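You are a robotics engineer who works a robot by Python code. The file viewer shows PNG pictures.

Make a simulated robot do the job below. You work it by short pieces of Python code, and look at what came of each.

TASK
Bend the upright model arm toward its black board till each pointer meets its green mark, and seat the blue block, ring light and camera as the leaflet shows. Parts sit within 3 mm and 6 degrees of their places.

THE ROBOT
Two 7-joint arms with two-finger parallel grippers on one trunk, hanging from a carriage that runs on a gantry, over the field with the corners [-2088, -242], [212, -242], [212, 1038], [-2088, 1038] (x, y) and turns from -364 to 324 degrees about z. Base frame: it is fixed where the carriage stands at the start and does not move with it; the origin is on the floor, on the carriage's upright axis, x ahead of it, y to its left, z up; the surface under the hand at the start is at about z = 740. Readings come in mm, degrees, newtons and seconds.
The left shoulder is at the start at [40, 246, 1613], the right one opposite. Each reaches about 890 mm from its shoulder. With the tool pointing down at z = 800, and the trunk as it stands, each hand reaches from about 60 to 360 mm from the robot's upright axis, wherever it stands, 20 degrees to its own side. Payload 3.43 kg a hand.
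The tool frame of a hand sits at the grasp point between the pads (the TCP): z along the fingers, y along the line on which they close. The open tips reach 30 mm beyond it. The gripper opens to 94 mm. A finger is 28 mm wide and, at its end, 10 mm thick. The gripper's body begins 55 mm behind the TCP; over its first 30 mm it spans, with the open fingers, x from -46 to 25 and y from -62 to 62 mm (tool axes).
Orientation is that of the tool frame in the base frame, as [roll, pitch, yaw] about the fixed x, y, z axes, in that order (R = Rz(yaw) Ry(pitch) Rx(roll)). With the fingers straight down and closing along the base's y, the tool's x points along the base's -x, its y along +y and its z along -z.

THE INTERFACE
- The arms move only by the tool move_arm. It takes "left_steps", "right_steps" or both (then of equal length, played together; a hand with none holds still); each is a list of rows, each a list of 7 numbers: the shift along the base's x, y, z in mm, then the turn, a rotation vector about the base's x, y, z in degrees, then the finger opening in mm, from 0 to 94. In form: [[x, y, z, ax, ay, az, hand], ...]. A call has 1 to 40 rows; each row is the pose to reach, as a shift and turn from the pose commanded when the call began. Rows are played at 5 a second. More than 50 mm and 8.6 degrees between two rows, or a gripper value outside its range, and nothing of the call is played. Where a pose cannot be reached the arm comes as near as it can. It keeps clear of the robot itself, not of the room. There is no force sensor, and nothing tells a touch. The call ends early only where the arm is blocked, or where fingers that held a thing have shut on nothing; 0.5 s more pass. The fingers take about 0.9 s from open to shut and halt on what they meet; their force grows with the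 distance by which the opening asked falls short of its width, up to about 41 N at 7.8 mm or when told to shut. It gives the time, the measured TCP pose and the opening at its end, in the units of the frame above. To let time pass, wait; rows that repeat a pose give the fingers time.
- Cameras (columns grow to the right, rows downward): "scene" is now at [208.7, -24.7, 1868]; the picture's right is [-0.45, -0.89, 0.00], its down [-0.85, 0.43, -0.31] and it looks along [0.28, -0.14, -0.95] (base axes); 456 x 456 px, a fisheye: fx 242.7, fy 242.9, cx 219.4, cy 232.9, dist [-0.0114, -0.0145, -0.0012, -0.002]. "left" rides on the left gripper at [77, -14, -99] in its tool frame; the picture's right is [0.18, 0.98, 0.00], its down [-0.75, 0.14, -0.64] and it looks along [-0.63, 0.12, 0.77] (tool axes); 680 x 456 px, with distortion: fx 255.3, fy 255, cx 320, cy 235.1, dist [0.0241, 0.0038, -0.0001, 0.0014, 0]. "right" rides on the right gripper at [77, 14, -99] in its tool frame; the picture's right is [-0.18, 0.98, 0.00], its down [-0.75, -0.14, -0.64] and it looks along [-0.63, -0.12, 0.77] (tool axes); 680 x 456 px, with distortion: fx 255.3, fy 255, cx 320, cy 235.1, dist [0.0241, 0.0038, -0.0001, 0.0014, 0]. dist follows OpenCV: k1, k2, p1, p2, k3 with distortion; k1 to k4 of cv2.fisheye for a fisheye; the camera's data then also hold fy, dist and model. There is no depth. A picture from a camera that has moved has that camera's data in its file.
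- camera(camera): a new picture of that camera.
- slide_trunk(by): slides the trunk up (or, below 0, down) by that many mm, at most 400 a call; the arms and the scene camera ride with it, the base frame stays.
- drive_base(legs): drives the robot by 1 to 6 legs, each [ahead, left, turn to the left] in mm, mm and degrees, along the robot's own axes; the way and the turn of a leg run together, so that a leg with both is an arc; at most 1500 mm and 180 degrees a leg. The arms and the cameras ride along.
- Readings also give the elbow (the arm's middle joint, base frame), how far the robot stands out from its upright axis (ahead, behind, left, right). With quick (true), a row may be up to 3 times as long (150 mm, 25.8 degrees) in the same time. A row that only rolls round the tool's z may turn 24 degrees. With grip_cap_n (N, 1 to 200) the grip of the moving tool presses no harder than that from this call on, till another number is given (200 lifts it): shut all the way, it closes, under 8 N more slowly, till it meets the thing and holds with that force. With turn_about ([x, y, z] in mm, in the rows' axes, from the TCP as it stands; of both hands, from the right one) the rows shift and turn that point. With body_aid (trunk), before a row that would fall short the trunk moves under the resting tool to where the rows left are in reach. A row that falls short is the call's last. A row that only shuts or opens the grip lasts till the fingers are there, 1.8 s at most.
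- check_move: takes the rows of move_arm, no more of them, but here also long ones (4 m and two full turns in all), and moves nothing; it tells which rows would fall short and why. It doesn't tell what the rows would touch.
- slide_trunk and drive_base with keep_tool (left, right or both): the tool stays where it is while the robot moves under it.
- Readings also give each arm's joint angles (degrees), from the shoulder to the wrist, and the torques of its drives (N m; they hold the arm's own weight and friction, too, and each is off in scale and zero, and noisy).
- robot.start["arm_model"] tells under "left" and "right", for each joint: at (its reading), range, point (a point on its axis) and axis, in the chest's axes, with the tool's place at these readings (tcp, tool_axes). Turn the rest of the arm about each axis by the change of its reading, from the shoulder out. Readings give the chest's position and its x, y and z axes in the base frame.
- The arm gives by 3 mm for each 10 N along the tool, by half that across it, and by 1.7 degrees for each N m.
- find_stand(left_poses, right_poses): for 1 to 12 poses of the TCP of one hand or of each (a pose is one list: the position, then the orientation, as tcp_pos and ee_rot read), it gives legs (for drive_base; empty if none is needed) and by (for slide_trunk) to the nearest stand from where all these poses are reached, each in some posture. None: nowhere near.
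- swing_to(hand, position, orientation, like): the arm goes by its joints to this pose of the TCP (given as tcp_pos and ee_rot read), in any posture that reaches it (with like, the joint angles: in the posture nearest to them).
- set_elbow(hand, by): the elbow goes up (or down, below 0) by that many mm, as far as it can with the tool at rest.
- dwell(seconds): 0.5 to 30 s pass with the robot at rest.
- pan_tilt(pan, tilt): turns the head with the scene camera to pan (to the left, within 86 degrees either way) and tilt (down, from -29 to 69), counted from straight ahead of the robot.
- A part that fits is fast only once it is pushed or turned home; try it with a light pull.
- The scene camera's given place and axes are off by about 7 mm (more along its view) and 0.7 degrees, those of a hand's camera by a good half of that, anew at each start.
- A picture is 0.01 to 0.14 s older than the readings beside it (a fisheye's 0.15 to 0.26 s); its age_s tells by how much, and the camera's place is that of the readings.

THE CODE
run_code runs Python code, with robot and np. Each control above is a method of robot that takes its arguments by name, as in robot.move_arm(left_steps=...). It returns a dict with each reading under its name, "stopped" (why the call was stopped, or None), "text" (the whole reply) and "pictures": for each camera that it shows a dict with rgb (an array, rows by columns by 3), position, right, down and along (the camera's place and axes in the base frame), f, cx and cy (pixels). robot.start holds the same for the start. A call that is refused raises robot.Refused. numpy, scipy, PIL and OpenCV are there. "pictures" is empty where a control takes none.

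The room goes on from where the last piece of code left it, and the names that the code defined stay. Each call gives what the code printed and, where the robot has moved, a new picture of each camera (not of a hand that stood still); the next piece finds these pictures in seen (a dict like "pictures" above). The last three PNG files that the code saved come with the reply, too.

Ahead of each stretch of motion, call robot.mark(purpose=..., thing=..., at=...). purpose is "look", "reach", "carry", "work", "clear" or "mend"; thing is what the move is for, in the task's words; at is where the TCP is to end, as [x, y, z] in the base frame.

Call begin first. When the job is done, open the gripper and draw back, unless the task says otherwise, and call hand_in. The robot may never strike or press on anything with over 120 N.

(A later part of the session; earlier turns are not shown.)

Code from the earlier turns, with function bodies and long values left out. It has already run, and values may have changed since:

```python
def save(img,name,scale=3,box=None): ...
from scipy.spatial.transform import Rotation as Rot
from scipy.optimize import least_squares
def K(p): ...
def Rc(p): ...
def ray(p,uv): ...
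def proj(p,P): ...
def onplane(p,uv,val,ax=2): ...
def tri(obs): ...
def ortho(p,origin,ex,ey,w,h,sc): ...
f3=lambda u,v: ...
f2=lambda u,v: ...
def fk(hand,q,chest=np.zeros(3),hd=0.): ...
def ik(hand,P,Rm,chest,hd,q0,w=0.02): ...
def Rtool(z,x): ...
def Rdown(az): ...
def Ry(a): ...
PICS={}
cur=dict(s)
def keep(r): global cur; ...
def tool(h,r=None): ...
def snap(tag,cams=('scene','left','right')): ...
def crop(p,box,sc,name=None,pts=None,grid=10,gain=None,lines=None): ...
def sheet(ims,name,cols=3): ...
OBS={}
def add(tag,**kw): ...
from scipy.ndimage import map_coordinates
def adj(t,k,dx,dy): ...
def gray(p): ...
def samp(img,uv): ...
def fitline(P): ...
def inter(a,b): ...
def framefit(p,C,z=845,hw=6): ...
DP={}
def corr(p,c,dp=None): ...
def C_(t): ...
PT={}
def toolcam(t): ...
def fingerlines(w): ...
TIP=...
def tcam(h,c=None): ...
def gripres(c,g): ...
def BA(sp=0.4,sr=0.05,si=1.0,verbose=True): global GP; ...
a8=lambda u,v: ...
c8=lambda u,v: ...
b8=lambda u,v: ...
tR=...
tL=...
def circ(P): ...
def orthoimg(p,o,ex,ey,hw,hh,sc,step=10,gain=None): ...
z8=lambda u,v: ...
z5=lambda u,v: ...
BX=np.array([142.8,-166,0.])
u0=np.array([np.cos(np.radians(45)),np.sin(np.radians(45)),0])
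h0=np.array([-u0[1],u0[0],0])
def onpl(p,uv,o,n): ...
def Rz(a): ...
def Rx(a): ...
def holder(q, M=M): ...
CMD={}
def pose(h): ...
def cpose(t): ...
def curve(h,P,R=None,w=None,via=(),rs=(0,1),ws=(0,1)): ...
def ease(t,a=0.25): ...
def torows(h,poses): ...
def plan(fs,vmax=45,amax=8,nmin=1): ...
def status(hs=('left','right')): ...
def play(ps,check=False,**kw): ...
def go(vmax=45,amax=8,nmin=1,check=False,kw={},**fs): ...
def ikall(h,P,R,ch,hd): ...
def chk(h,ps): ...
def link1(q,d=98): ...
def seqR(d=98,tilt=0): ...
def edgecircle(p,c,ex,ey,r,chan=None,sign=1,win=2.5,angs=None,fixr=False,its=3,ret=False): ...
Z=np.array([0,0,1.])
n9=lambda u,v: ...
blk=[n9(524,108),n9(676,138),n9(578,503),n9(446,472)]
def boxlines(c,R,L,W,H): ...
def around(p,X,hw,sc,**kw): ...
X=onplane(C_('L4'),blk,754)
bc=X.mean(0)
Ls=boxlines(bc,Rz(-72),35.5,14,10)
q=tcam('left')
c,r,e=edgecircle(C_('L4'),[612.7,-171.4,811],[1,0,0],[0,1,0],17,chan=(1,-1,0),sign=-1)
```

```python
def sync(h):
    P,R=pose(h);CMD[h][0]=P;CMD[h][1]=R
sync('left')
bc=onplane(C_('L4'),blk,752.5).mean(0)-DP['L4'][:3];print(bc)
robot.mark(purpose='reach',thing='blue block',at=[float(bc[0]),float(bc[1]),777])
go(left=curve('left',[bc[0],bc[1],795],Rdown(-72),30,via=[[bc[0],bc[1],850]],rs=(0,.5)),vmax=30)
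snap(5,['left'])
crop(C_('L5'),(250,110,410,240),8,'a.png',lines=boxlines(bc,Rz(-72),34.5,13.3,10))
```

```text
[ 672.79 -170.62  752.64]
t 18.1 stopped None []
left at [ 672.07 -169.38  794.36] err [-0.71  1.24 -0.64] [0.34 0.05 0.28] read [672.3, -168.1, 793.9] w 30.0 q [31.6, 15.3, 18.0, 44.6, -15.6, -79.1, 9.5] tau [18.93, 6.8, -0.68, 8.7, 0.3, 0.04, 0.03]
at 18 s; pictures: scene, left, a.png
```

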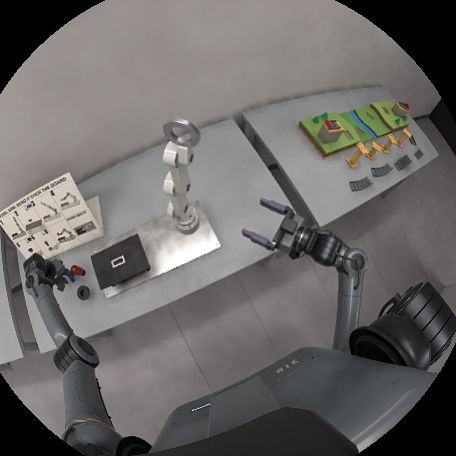

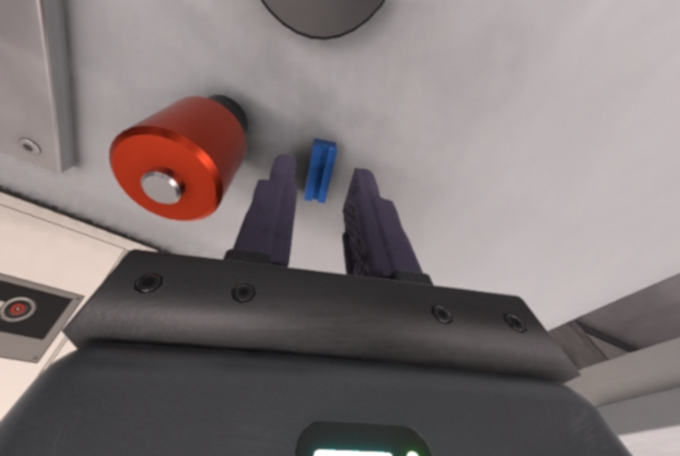

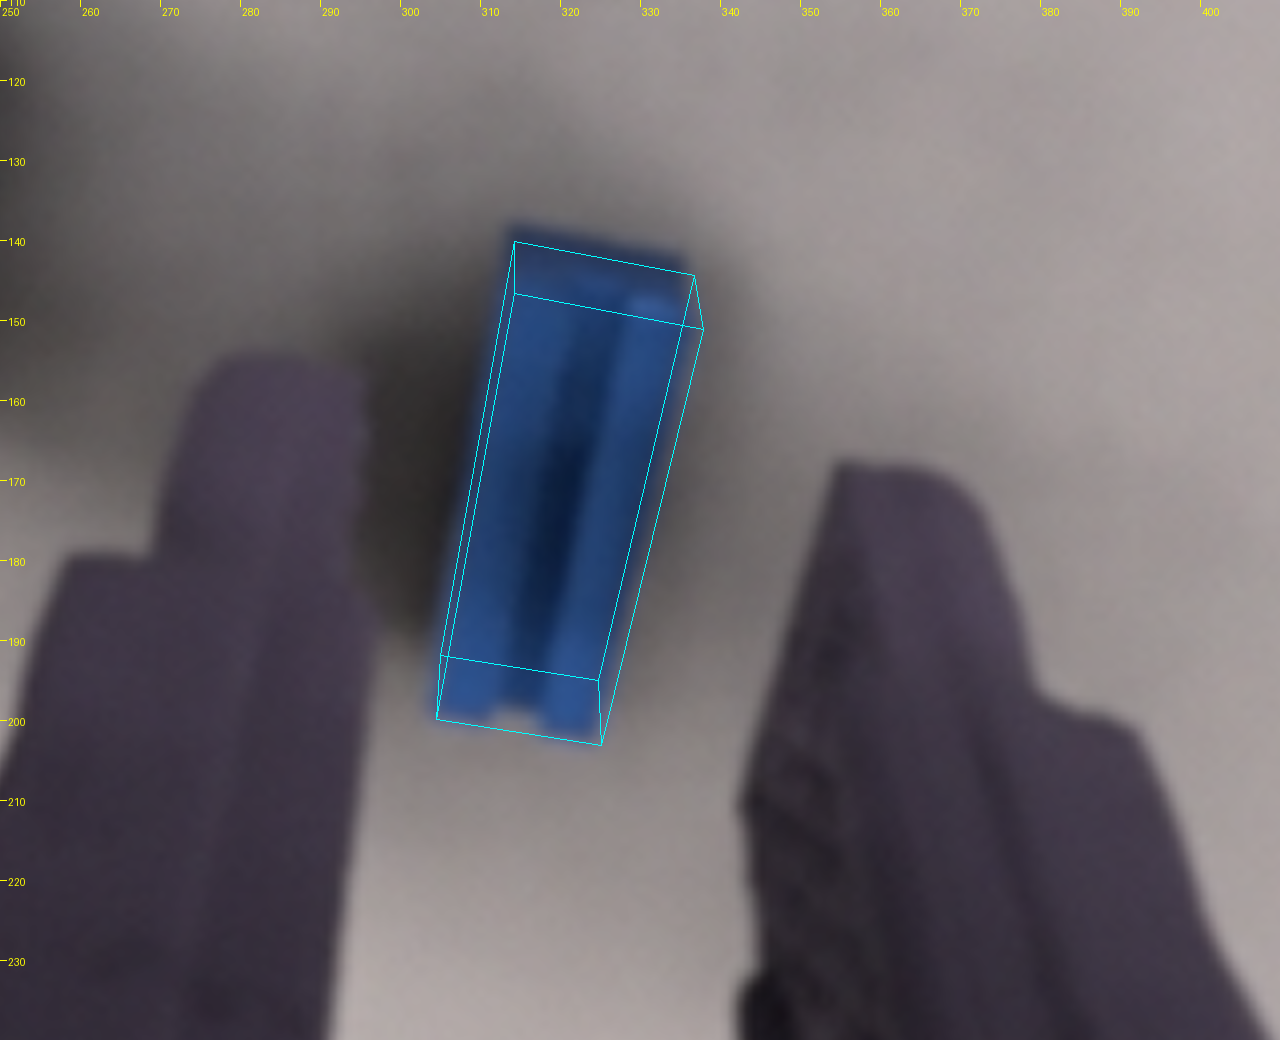

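```python
sheet([crop(PICS['L5'],(5,110,95,200),7),crop(PICS['L5'],(120,140,210,230),7),crop(PICS['L5'],(170,80,260,170),7),crop(PICS['L5'],(280,125,370,215),7,gain=(10,170))],'a.png',2)
```

```text
at 18 s; pictures: a.png
```

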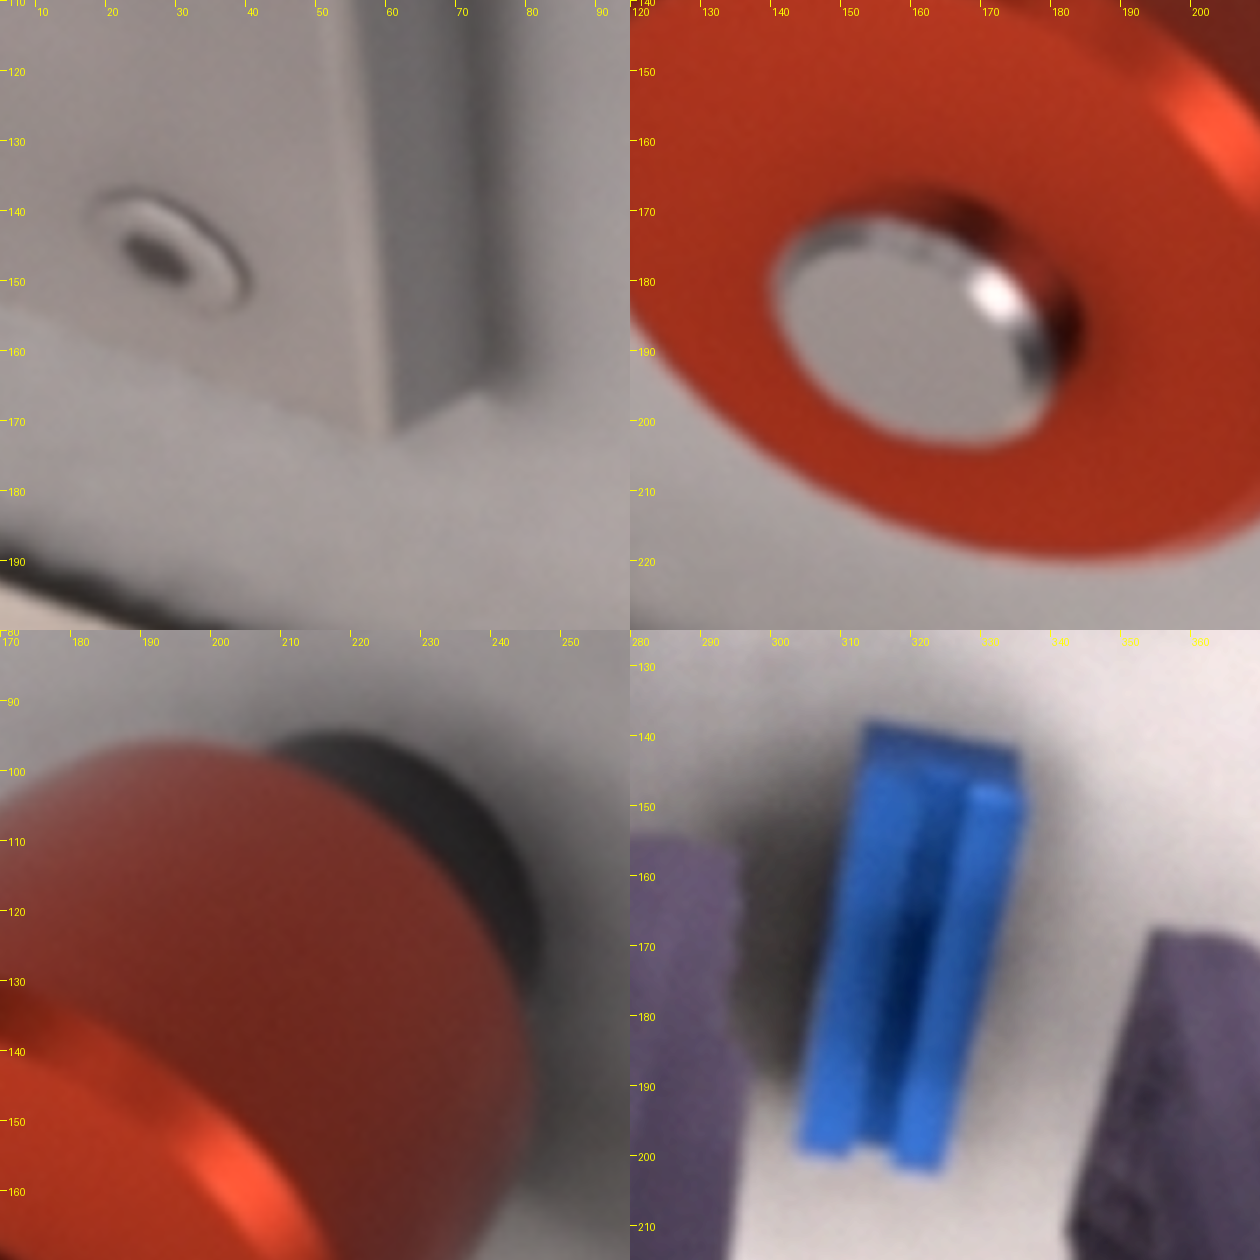

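```python
g7=lambda u,v:(280+(u-630)/7,125+(v-630)/7)
add('L5',D2=(5+155/7,110+259/7),P2=(5+380/7,110+437/7),CT=(120+277/7,140+345/7),b0=g7(862,763),b1=g7(1028,795),b2=g7(944,1178),b3=g7(795,1153),bb0=g7(864,716),bb1=g7(1021,748))
add('L4',b0=n9(524,106),b1=n9(674,138),b2=n9(578,501),b3=n9(446,471),bb0=n9(527,74),bb1=n9(666,104))
BA(sp=0.7,sr=0.12,verbose=False)
for k in('b0','b1','b2','b3','bb0','bb1','P2','D2','CT','F1','F3','B2'): print(k,PT[k])
print(DP['L4'],DP['L5'])
print('plate foot',onplane(C_('L5'),(5+484/7,110+390/7),PT['P2'][0]+.5,0))
def tpose(t):
    h=PICS[t]['cam'];p=C_(t);q=tcam(h);R=Rc(p)@Rc(q).T;return p['position']-R@q['position'],R
P,R=tpose('L5');B=np.array([PT[f'b{i}'] for i in range(4)]);print((B-P)@R,(B.mean(0)-P)@R,P)
for t in('L2','L3','L4','L5'):
    rd=PICS[t]['rd'];p,Rr,_=fk('left',rd['left_joint angles'],np.array([196.1,381,1613 if t in('L2','L3') else 1343]),-89.08);print(t,p,cpose(t)[0],rd['left_tcp_pos'],tpose(t)[0])
```

```text
chi2 74.27915556113953 dof 172
grip [ 13.58  29.3    0.69  24.6  -64.64  21.39  38.94] [0.15 1.18 0.25 0.66 1.05 0.28 0.51]
left [-1.55  5.14  7.49 -0.21  0.45  0.24  0.63 -0.02 -0.11] +- [0.27 0.73 0.89 0.15 0.11 0.06 0.66 0.52 0.66]
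right [-1.33 -4.67  2.14 -0.14 -0.17  0.21  0.09 -0.41 -0.08] +- [0.25 0.74 0.92 0.15 0.11 0.06 0.7  0.52 0.67]
scene [ 0.65  0.39  0.17 -0.07  0.09 -0.09  0.1   0.04 -0.08] +- [4.32 4.09 3.81 0.28 0.29 0.19 0.79 0.92 0.92]
b0 [ 661.24 -157.8   744.69]
b1 [ 673.73 -152.18  748.77]
b2 [ 684.71 -185.64  751.58]
b3 [ 671.69 -190.35  750.63]
bb0 [ 661.23 -157.52  734.45]
bb1 [ 673.14 -151.56  740.65]
P2 [ 541.9  -240.34  752.17]
D2 [ 529.77 -230.29  753.17]
CT [ 612.55 -171.57  816.22]
F1 [ 440.49 -104.07  835.74]
F3 [ 397.01 -124.4   835.74]
B2 [ 518.14 -179.54  832.08]
[-0.3   0.02 -0.13  0.04  0.03 -0.08] [ 0.04  0.15 -0.08 -0.01 -0.    0.06]
plate foot [ 542.4  -240.74  741.8 ]
[[ 14.    -6.85  49.68]
 [ 15.43   6.78  45.63]
 [-19.77   6.67  42.61]
 [-20.15  -7.18  43.55]] [-2.62 -0.14 45.37] [ 672.19 -169.22  794.3 ]
L2 [ 308.6   -68.07 1113.8 ] [ 307.39  -67.78 1114.67] [309.0, -69.4, 1115.0] [ 308.15  -68.03 1114.78]
L3 [ 631.42 -149.98  998.91] [ 632.03 -149.53  999.62] [631.4, -150.2, 999.9] [ 632.42 -149.31  999.43]
L4 [ 666.51 -163.98  884.24] [ 667.14 -163.72  885.58] [667.7, -165.4, 883.3] [ 666.7  -163.69  885.39]
L5 [ 671.94 -170.17  793.9 ] [ 672.07 -169.38  794.36] [672.3, -168.1, 793.9] [ 672.19 -169.22  794.3 ]
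at 18 s; pictures: none, as the robot has not moved
```

```python
X=onplane(C_('L5'),[OBS[('L5',f'b{i}')] for i in range(4)],752);print((X-P)@R,X.mean(0))
for t in('L4','L5'):
    for k in('b0','b1','b2','b3','bb0','bb1'): OBS.pop((t,k))
sync('left');tg=X.mean(0)-DP['L5'][:3];tg[2]=775.7
go(left=curve('left',tg),vmax=10)
def grip(h,w,cap=None,n=1):
    kw={} if cap is None else dict(grip_cap_n=cap)
    return play({h:[(CMD[h][0],CMD[h][1],w)]*n},**kw)
grip('left',0,16)
snap(6,['left'])
crop(C_('L6'),(270,125,390,235),9,'a.png',gain=(10,170))
```

```text
[[ 16.72  -7.15  42.38]
 [ 16.59   6.14  42.4 ]
 [-19.5    6.69  42.19]
 [-19.29  -7.13  42.18]] [ 672.24 -170.39  752.  ]
t 18.8 stopped None []
left at [ 671.05 -170.79  776.13] err [-1.16 -0.25  0.43] [-0.03 -0.06  0.06] read [671.7, -170.9, 775.6] w 30.0 q [33.8, 16.1, 16.2, 37.9, -14.0, -74.6, 8.6] tau [18.69, 6.62, -0.56, 9.02, 0.23, -0.04, 0.02]
t 20.5 stopped None []
left at [ 671.15 -170.86  776.18] err [-1.05 -0.32  0.48] [-0.06 -0.07  0.04] read [671.7, -171.0, 775.7] w 12.7 q [33.7, 16.1, 16.2, 38.0, -14.1, -74.6, 8.6] tau [18.85, 6.12, -0.37, 8.58, 0.15, -0.04, 0.04]
at 21 s; pictures: scene, left, a.png
```

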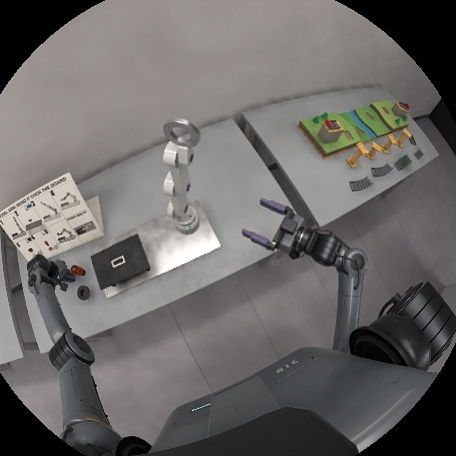

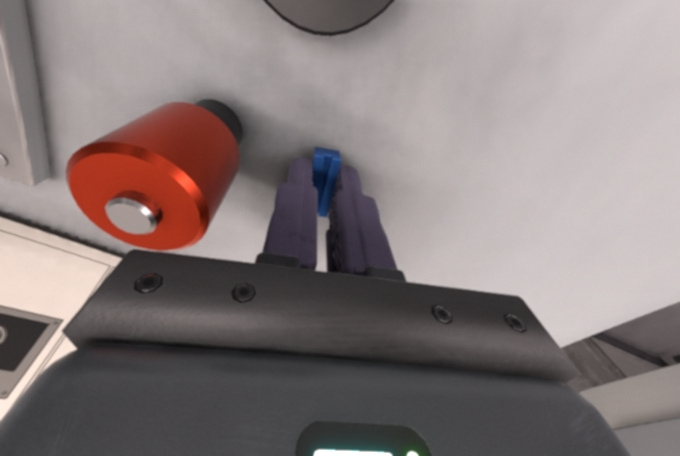

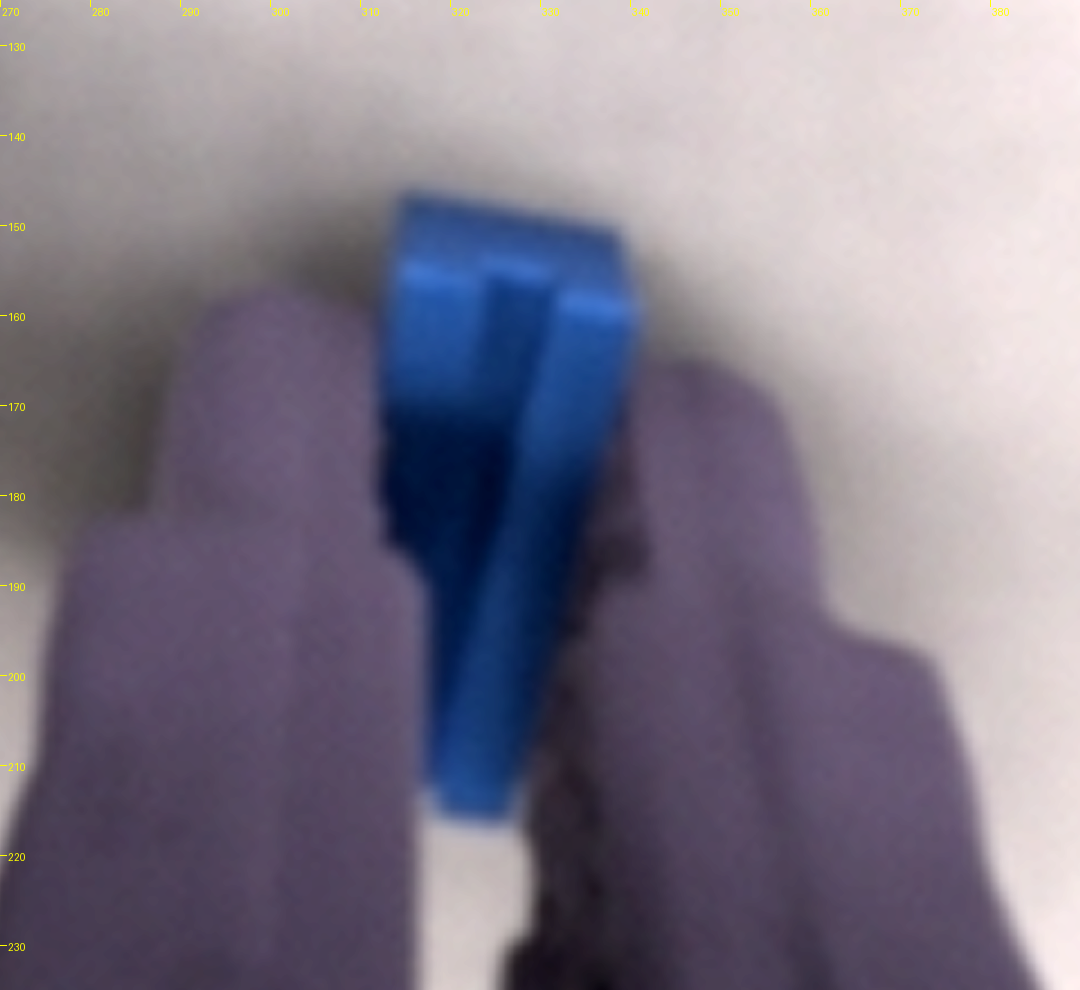

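```python
FC=np.mean([PT[f'F{i}'] for i in(1,2,3,4)],0);print(FC)
sync('left');P0=CMD['left'][0]
f=curve('left',[FC[0],FC[1],898],Rdown(0),via=[[P0[0],P0[1],912],[FC[0]+60,FC[1]-10,912]],rs=(.2,.95))
t=chk('left',plan({'left':f})['left']);print(t)
if t.startswith('every'):
    robot.mark(purpose='carry',thing='blue block',at=[float(FC[0]),float(FC[1]),866])
    go(left=f,vmax=42)
    snap(7,['left'])
    crop(C_('L7'),(260,100,400,235),8,'a.png')
```

```text
[ 418.8  -114.25  835.83]
every row is in reach
t 24.1 stopped None []
left at [ 418.66 -112.99  897.23] err [-0.14  1.27 -0.77] [ 0.19  0.16 -0.15] read [417.8, -115.3, 895.6] w 12.7 q [13.6, 2.8, -11.1, 92.3, 20.0, -106.3, 79.9] tau [14.32, -1.93, -0.15, 9.09, 0.24, -0.01, -0.04]
at 24 s; pictures: scene, left, a.png
```

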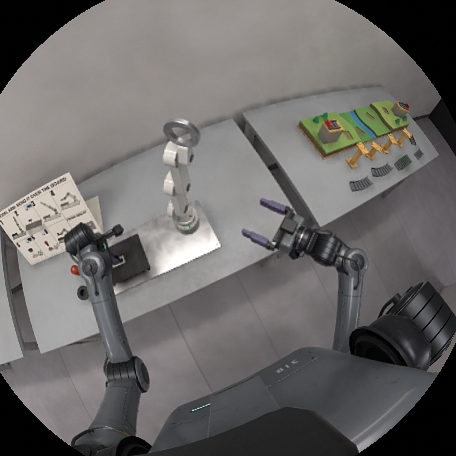

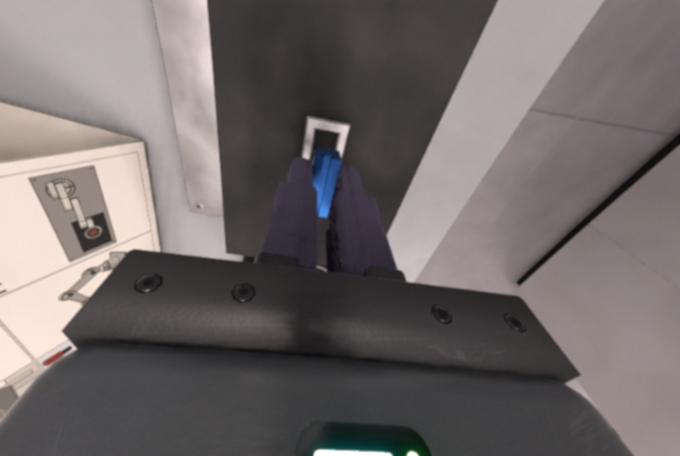

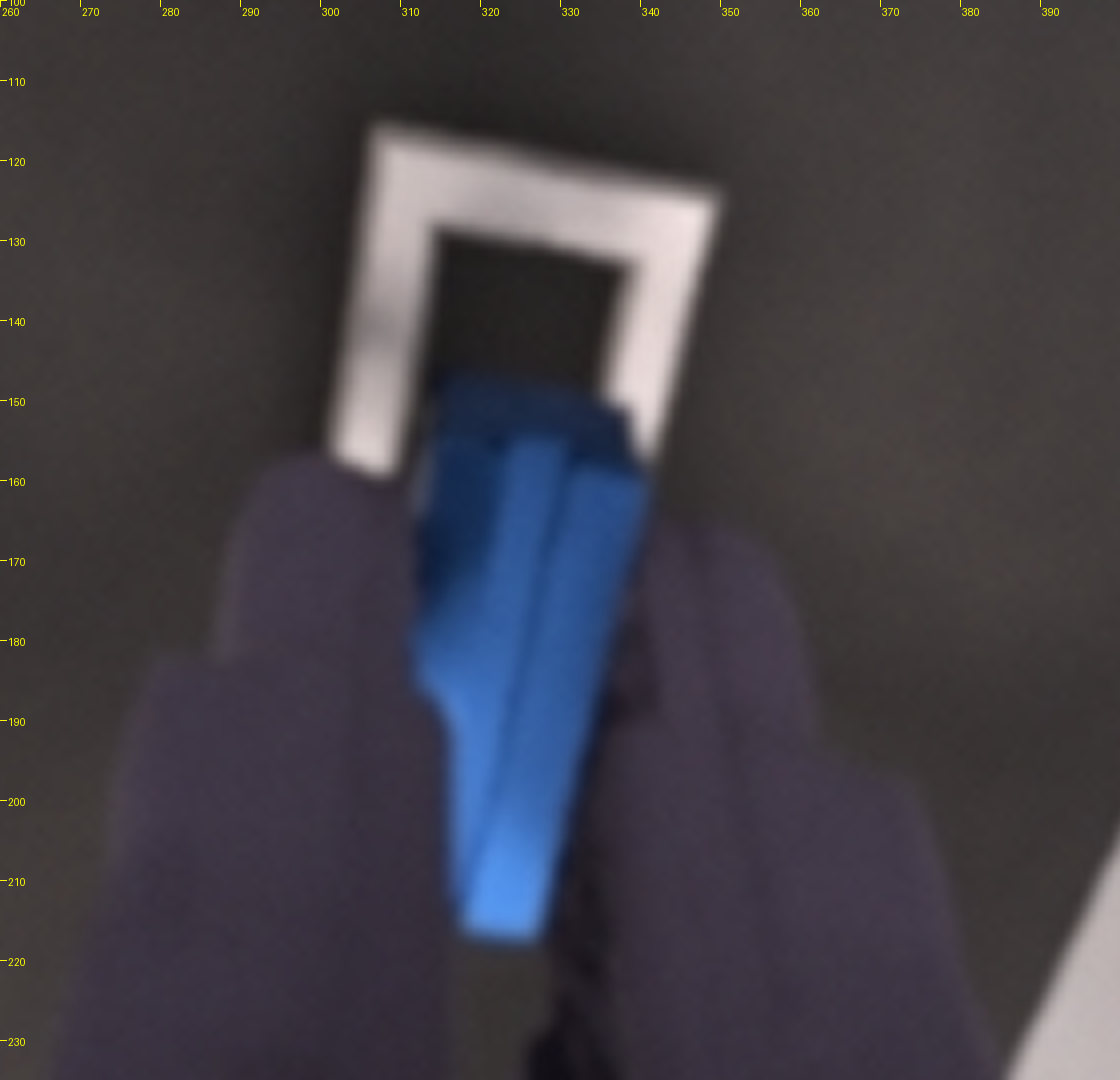

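```python
m8=lambda u,v:(260+u/8,100+v/8)
P,R=tpose('L7');print(P)
fr=dict(o0=m8(371,122),o1=m8(724,192),i0=m8(437,226),i1=m8(639,266),i2=m8(396,470),i3=m8(605,398),o2=m8(331,445),o3=m8(652,455))
for z in(835.8,):
    for k,uv in fr.items(): X=onplane(C_('L7'),uv,z);print(z,k,X,(X-P)@R)
q=tcam('left');k9=lambda u,v:(270+u/9,125+v/9)
print('bottom near',onplane(q,[k9(397,188),k9(622,229)],34.1),'top',onplane(q,[k9(392,254),k9(645,298),m8(545,945),m8(460,934)],24.1))
sheet([around(C_('L7'),PT[k],14,14,pts=proj(C_('L7'),PT[k])) for k in('B2','D2','P2','LA')]+[orthoimg(C_(t),FC,[1,0,0],[0,-1,0],30,30,6.5,step=5) for t in('L7','L1','L2','R0')],'a.png',4)
```

```text
[ 418.66 -112.99  897.23]
835.8 o0 [ 393.21 -125.53  835.8 ] [ 25.24 -12.81  61.46]
835.8 o1 [393.33 -99.21 835.8 ] [25.19 13.51 61.55]
835.8 i0 [ 399.45 -119.62  835.8 ] [19.02 -6.89 61.46]
835.8 i1 [ 399.6  -104.14  835.8 ] [18.91  8.6  61.51]
835.8 i2 [ 418.65 -119.65  835.8 ] [-0.18 -6.86 61.41]
835.8 i3 [ 409.92 -104.4   835.8 ] [ 8.59  8.36 61.48]
835.8 o2 [ 417.52 -125.08  835.8 ] [  0.93 -12.3   61.39]
835.8 o3 [413.79 -99.65 835.8 ] [ 4.73 13.12 61.49]
bottom near [[18.94 -6.92 34.1 ]
 [18.94  6.3  34.1 ]] top [[ 19.16  -7.14  24.1 ]
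 [ 19.22   6.86  24.1 ]
 [-17.75   7.86  24.1 ]
 [-17.89   1.58  24.1 ]]
at 24 s; pictures: a.png
```

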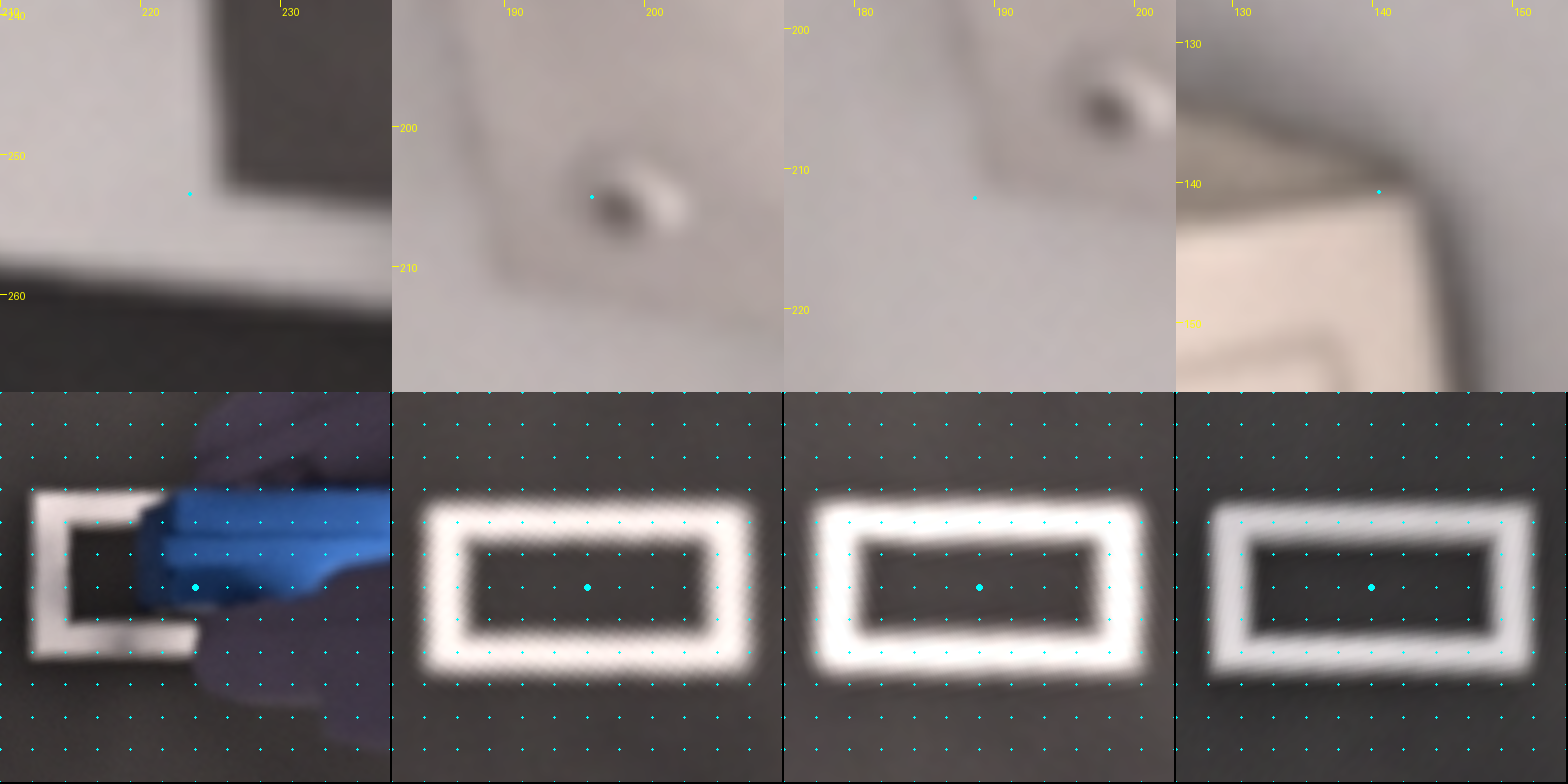

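```python
add('L7',B2=proj(C_('L7'),PT['B2'])+np.array([30,-2])/14,D2=proj(C_('L7'),PT['D2'])+np.array([26,14])/14,P2=proj(C_('L7'),PT['P2'])+np.array([14,-8])/14,LA=proj(C_('L7'),PT['LA'])+np.array([35,0])/14)
def nudge(h,d,rv=(0,0,0),w=None,vmax=12,**kw):
    return go(vmax=vmax,kw=kw,**{h:curve(h,CMD[h][0]+np.array(d,float),Rot.from_rotvec(np.radians(rv)).as_matrix()@CMD[h][1],w)})
nudge('left',[1.0,0.8,-23.5])
snap(8,['left'])
crop(C_('L8'),(280,120,380,220),11,'a.png',gain=(10,200))
```

```text
t 25.0 stopped None []
left at [ 421.23 -114.19  874.86] err [ 1.43 -0.74  0.36] [ 0.21  0.07 -0.19] read [420.1, -113.9, 872.3] w 12.7 q [12.8, 1.9, -10.1, 89.3, 20.0, -102.6, 78.8] tau [14.22, -1.23, -0.29, 9.37, 0.14, 0.0, 0.09]
at 25 s; pictures: scene, left, a.png
```

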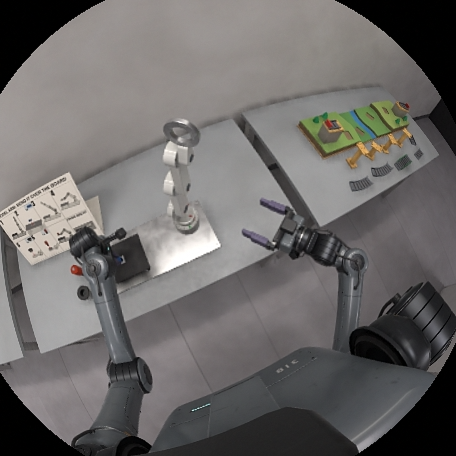

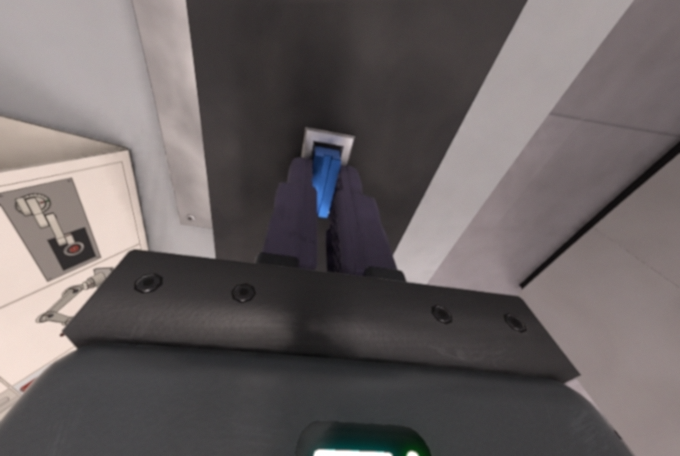

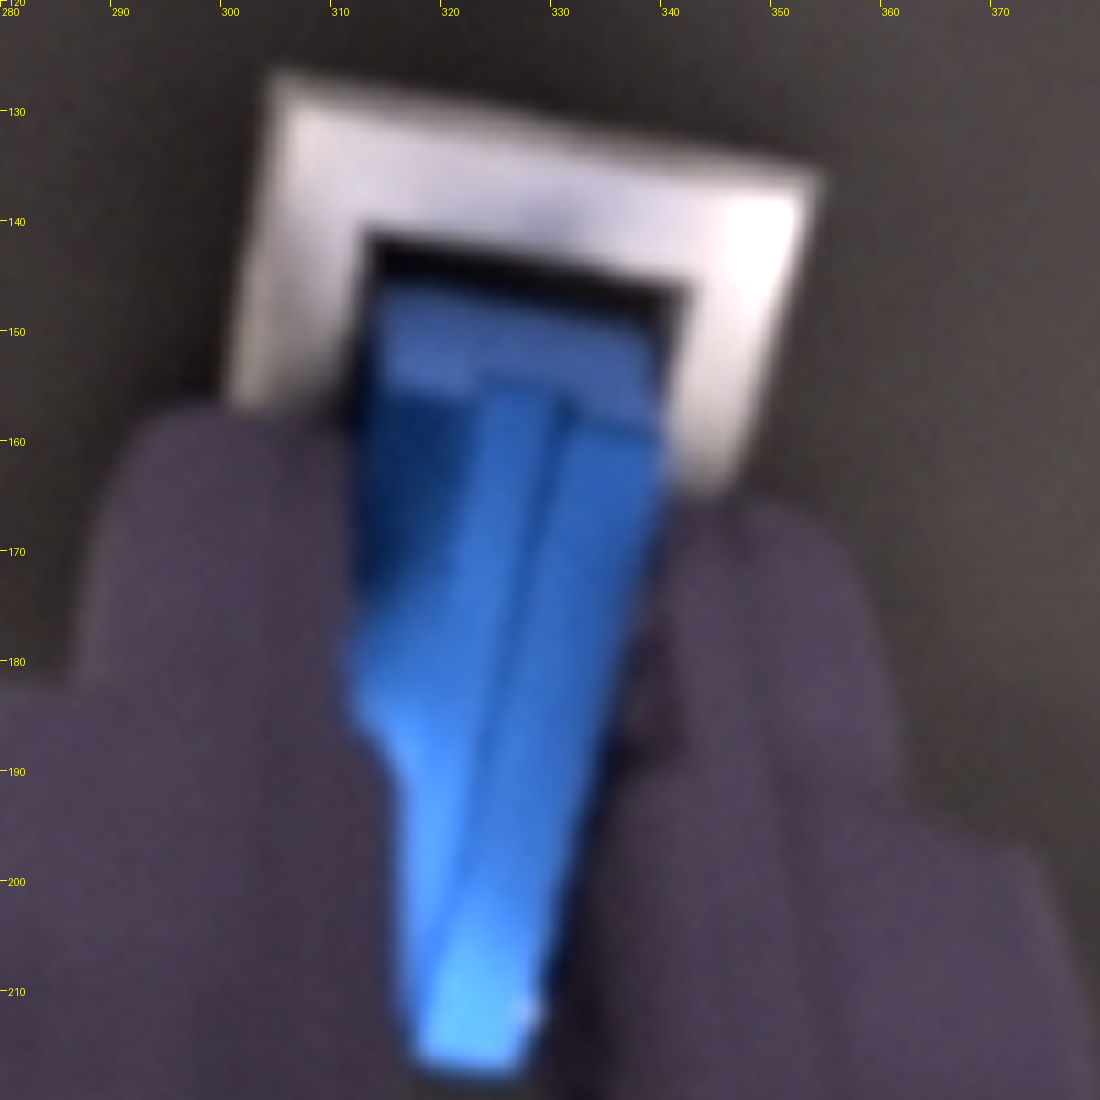

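```python
e11=lambda u,v:(280+u/11,120+v/11)
for z in(37,38,39): print(onplane(q,[e11(366,232),e11(691,290),e11(345,380),e11(668,440),e11(272,95),e11(824,190)],z))
print(onplane(q,[e11(376,284),e11(652,332)],34.1))
print(onplane(q,[e11(272,68),e11(826,170)],41.5))
```

```text
[[ 20.23  -7.62  37.  ]
 [ 20.33   8.17  37.  ]
 [ 12.95  -7.41  37.  ]
 [ 12.82   8.88  37.  ]
 [ 25.59 -12.9   37.  ]
 [ 26.03  13.14  37.  ]]
[[ 19.87  -7.57  38.  ]
 [ 19.97   8.34  38.  ]
 [ 12.53  -7.35  38.  ]
 [ 12.4    9.05  38.  ]
 [ 25.27 -12.89  38.  ]
 [ 25.71  13.35  38.  ]]
[[ 19.51  -7.52  39.  ]
 [ 19.61   8.51  39.  ]
 [ 12.11  -7.3   39.  ]
 [ 11.98   9.23  39.  ]
 [ 24.94 -12.88  39.  ]
 [ 25.39  13.55  39.  ]]
[[18.98 -6.89 34.1 ]
 [19.09  6.35 34.1 ]]
[[ 25.35 -13.04  41.5 ]
 [ 25.53  13.9   41.5 ]]
at 25 s; pictures: none, as the robot has not moved
```

```python
nudge('left',[0,0.4,-8.0],vmax=4)
snap(9,['left'])
crop(C_('L9'),(280,120,380,220),11,'a.png',gain=(10,200))
def fkp(h,rd=None,cz=1343):
    rd=rd or cur;return fk(h,rd[h+'_joint angles'],np.array([196.1,381,cz]),-89.08)
for t in('L7','L8','L9'): print(fkp('left',PICS[t]['rd'])[0])
```

```text
t 25.9 stopped None []
left at [ 419.48 -112.8   867.58] err [-0.32  0.26  1.08] [ 0.29  0.22 -0.22] read [420.6, -115.4, 867.3] w 12.8 q [12.7, 1.6, -9.9, 88.5, 20.0, -101.7, 78.6] tau [12.77, -1.56, -0.08, 7.37, 0.18, 0.53, 0.04]
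[ 418.39 -114.54  896.26]
[ 420.44 -114.12  872.27]
[ 419.9  -114.33  866.74]
at 26 s; pictures: scene, left, a.png
```

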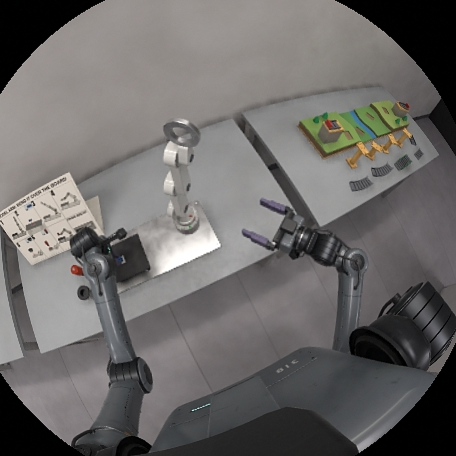

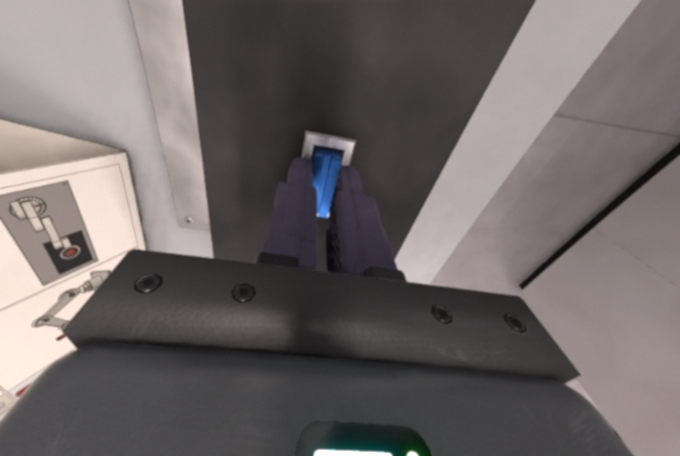

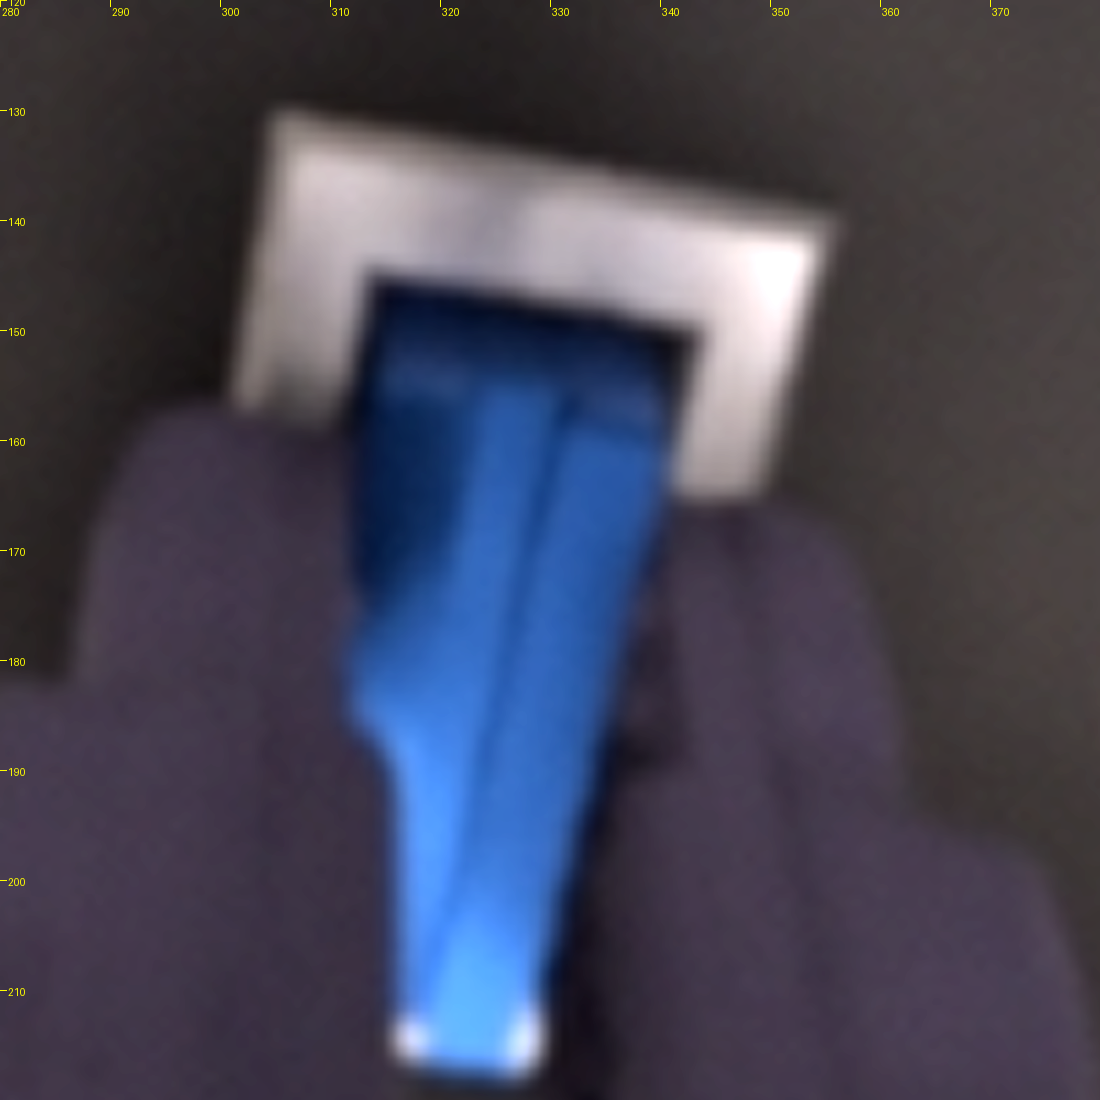

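```python
def edgeline(p,a,b,n,sign=0,chan=None,win=2.5,N=12):
    g=gray(p) if chan is None else p['rgb'].astype(float)@np.array(chan,float)
    a,b,n=[np.array(v,float) for v in(a,b,n)];out=[]
    for t in np.linspace(0,1,N):
        o=np.linspace(-win,win,61);X=a+(b-a)*t+o[:,None]*n;uv=proj(p,X)
        if uv.min()<1 or uv[:,0].max()>g.shape[1]-2: continue
        v=map_coordinates(g,[uv[:,1],uv[:,0]],order=1);dv=np.convolve(np.gradient(v),np.ones(5)/5,'same');dv=np.abs(dv) if sign==0 else dv*sign
        w=np.clip(dv-.5*dv.max(),0,None)+1e-12;out.append(a+(b-a)*t+n*(w@o)/w.sum())
    return np.array(out)
for t in('L1','L2','R0','L7','L8','L9'):
    p=C_(t);x0,x1=(370,420) if t in('L7','L8','L9') else (400,470)
    A_=edgeline(p,[x0,-179.7,832],[x1,-179.7,832],[0,1,0],-1,win=6);B_=edgeline(p,[x0,-48.3,832],[x1,-48.3,832],[0,1,0],1,win=6)
    print(t,p['position'],A_[:,1].mean().round(2),B_[:,1].mean().round(2),(B_[:,1].mean()-A_[:,1].mean()).round(2))
def tp(t):
    q=tcam(PICS[t]['cam']);q['rgb']=PICS[t]['rgb'];return q
print(q['position'])
sheet([orthoimg(tp(t),[0,0,z],[0,1,0],[-1,0,0],16,30,12,step=5,gain=(0,170)) for t,z in(('L5',42.3),('L6',24.1),('L8',24.1),('L9',24.1))],'a.png',4)
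ims=[]
for t in('L4','L5','L6','L7','L8','L9'):
    for k in('D2','P2','LA'): ims.append(around(C_(t),PT[k],14,8,pts=proj(C_(t),PT[k])))
sheet(ims,'b.png',6)
```

```text
L1 [ 311.15  -76.12 1211.43] -179.33 -48.93 130.4
L2 [ 292.46    0.25 1211.29] -179.54 -47.5 132.04
R0 [ 350.97 -298.15 1205.88] -181.48 -49.06 132.43
L7 [ 350.37 -127.43  993.93] -177.63 -46.59 131.04
L8 [ 352.78 -128.64  971.45] -179.91 -47.34 132.57
L9 [ 351.27 -127.34  964.32] -177.18 -47.2 129.98
[ 68.52 -14.32 -96.56]
at 26 s; pictures: a.png, b.png
```

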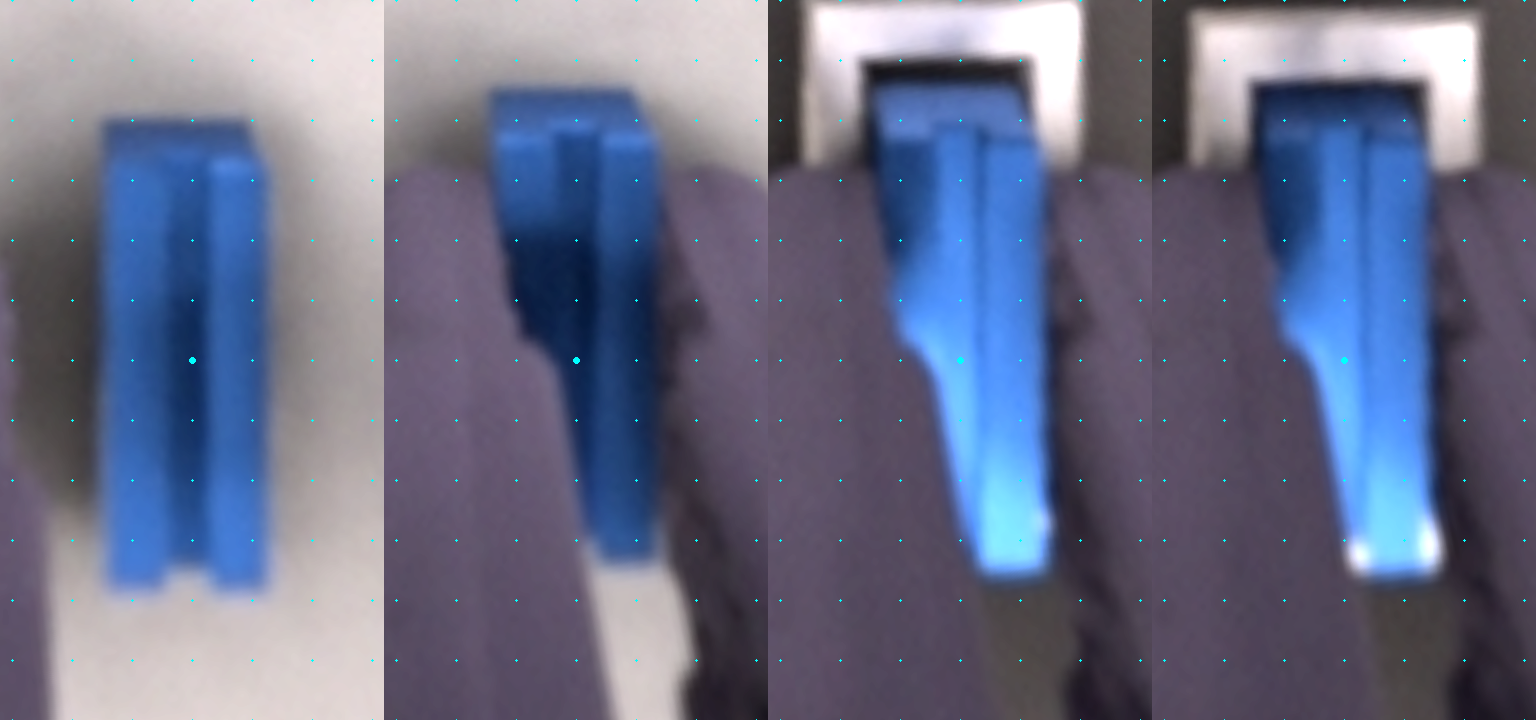

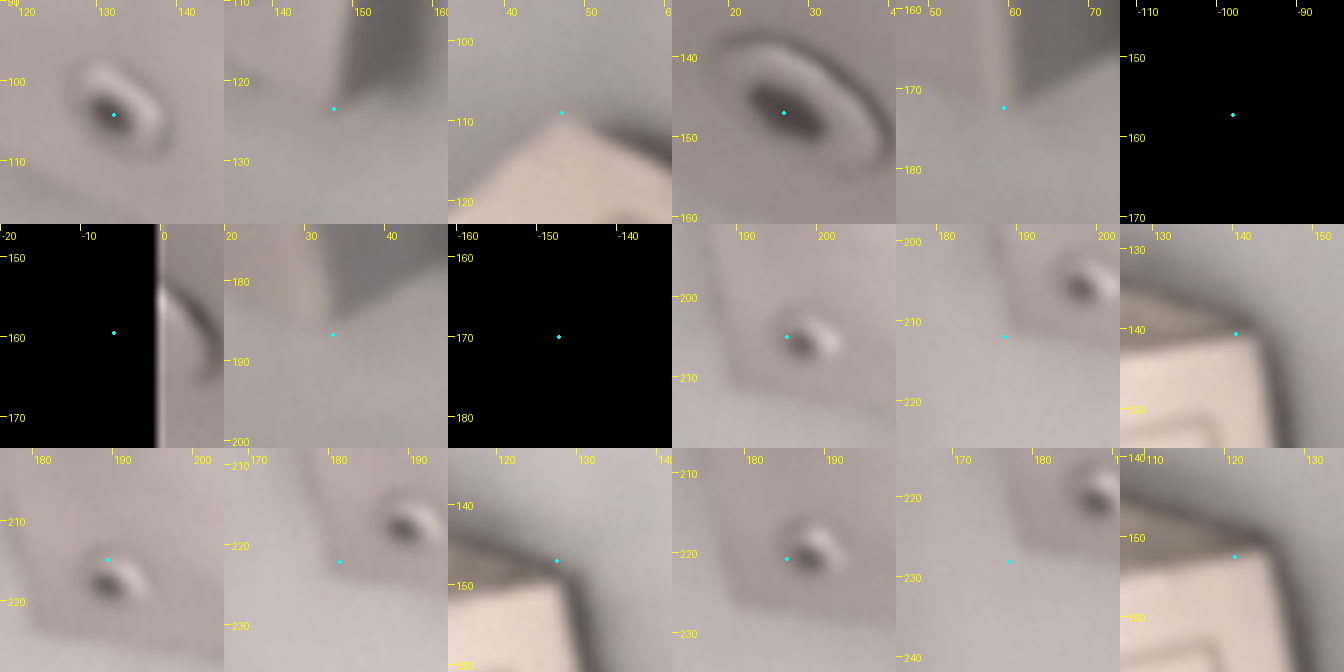

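```python
def boarddepth(t,W=131.5):
    p=C_(t);A_=edgeline(p,[370,-179.7,832],[420,-179.7,832],[0,1,0],-1,win=6);B_=edgeline(p,[370,-48.3,832],[420,-48.3,832],[0,1,0],1,win=6)
    return (p['position'][2]-832)*W/(B_[:,1].mean()-A_[:,1].mean())+tcam('left')['position'][2]
robot.mark(purpose='work',thing='blue block',at=[420,-113,864])
nudge('left',[0.3,0.9,-2.0],vmax=2)
snap(10,['left']);print(boarddepth('L9'),boarddepth('L10'),fkp('left')[0])
sheet([orthoimg(tp(t),[0,0,24.1],[0,1,0],[-1,0,0],16,32,12,step=5,gain=(0,200)) for t in('L9','L10')],'a.png',2)
```

```text
t 26.5 stopped None []
left at [ 419.79 -113.57  869.53] err [-0.31 -1.41  5.03] [ 0.12  0.15 -0.2 ] read [420.7, -115.2, 867.3] w 12.7 q [12.5, 1.6, -9.9, 88.8, 20.1, -101.5, 78.5] tau [9.69, -0.2, -0.21, 6.18, 0.32, 0.2, -0.01]
37.313664889048525 36.34491941845893 [ 419.83 -114.08  866.99]
at 26 s; pictures: scene, a.png
```

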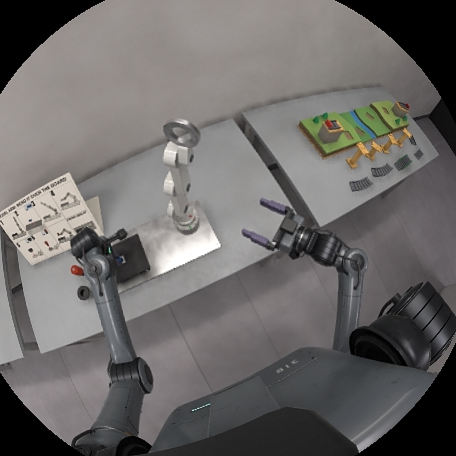

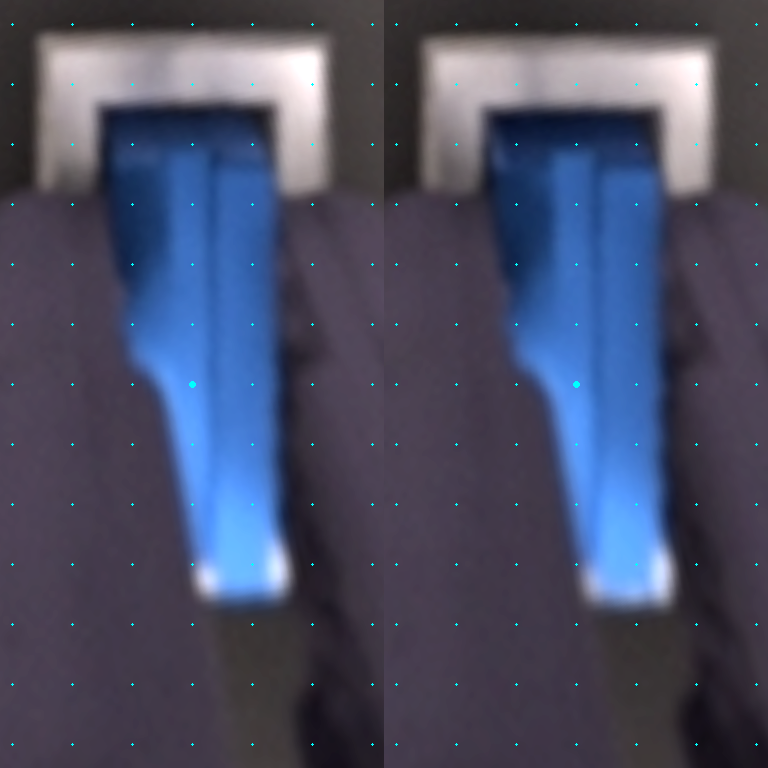

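```python
print(fkp('left',PICS['L6']['rd'])[0])
nudge('left',[0,0,-3.0],vmax=2)
snap(11,['left']);print(boarddepth('L11'),fkp('left')[0])
sheet([orthoimg(tp(t),[0,0,24.1],[0,1,0],[-1,0,0],16,32,12,step=5,gain=(0,200)) for t in('L9','L10','L11')],'a.png',3)
```

```text
[ 672.35 -171.31  775.39]
t 27.1 stopped None []
left at [ 419.96 -113.48  868.92] err [-0.15 -1.33  7.42] [ 0.1   0.22 -0.18] read [420.1, -114.8, 868.1] w 13.2 q [12.4, 1.5, -9.8, 88.7, 20.1, -101.4, 78.5] tau [8.53, -0.61, -0.07, 4.22, 0.23, 0.55, -0.06]
35.97227360354408 [ 419.58 -113.38  865.66]
at 27 s; pictures: scene, a.png
```

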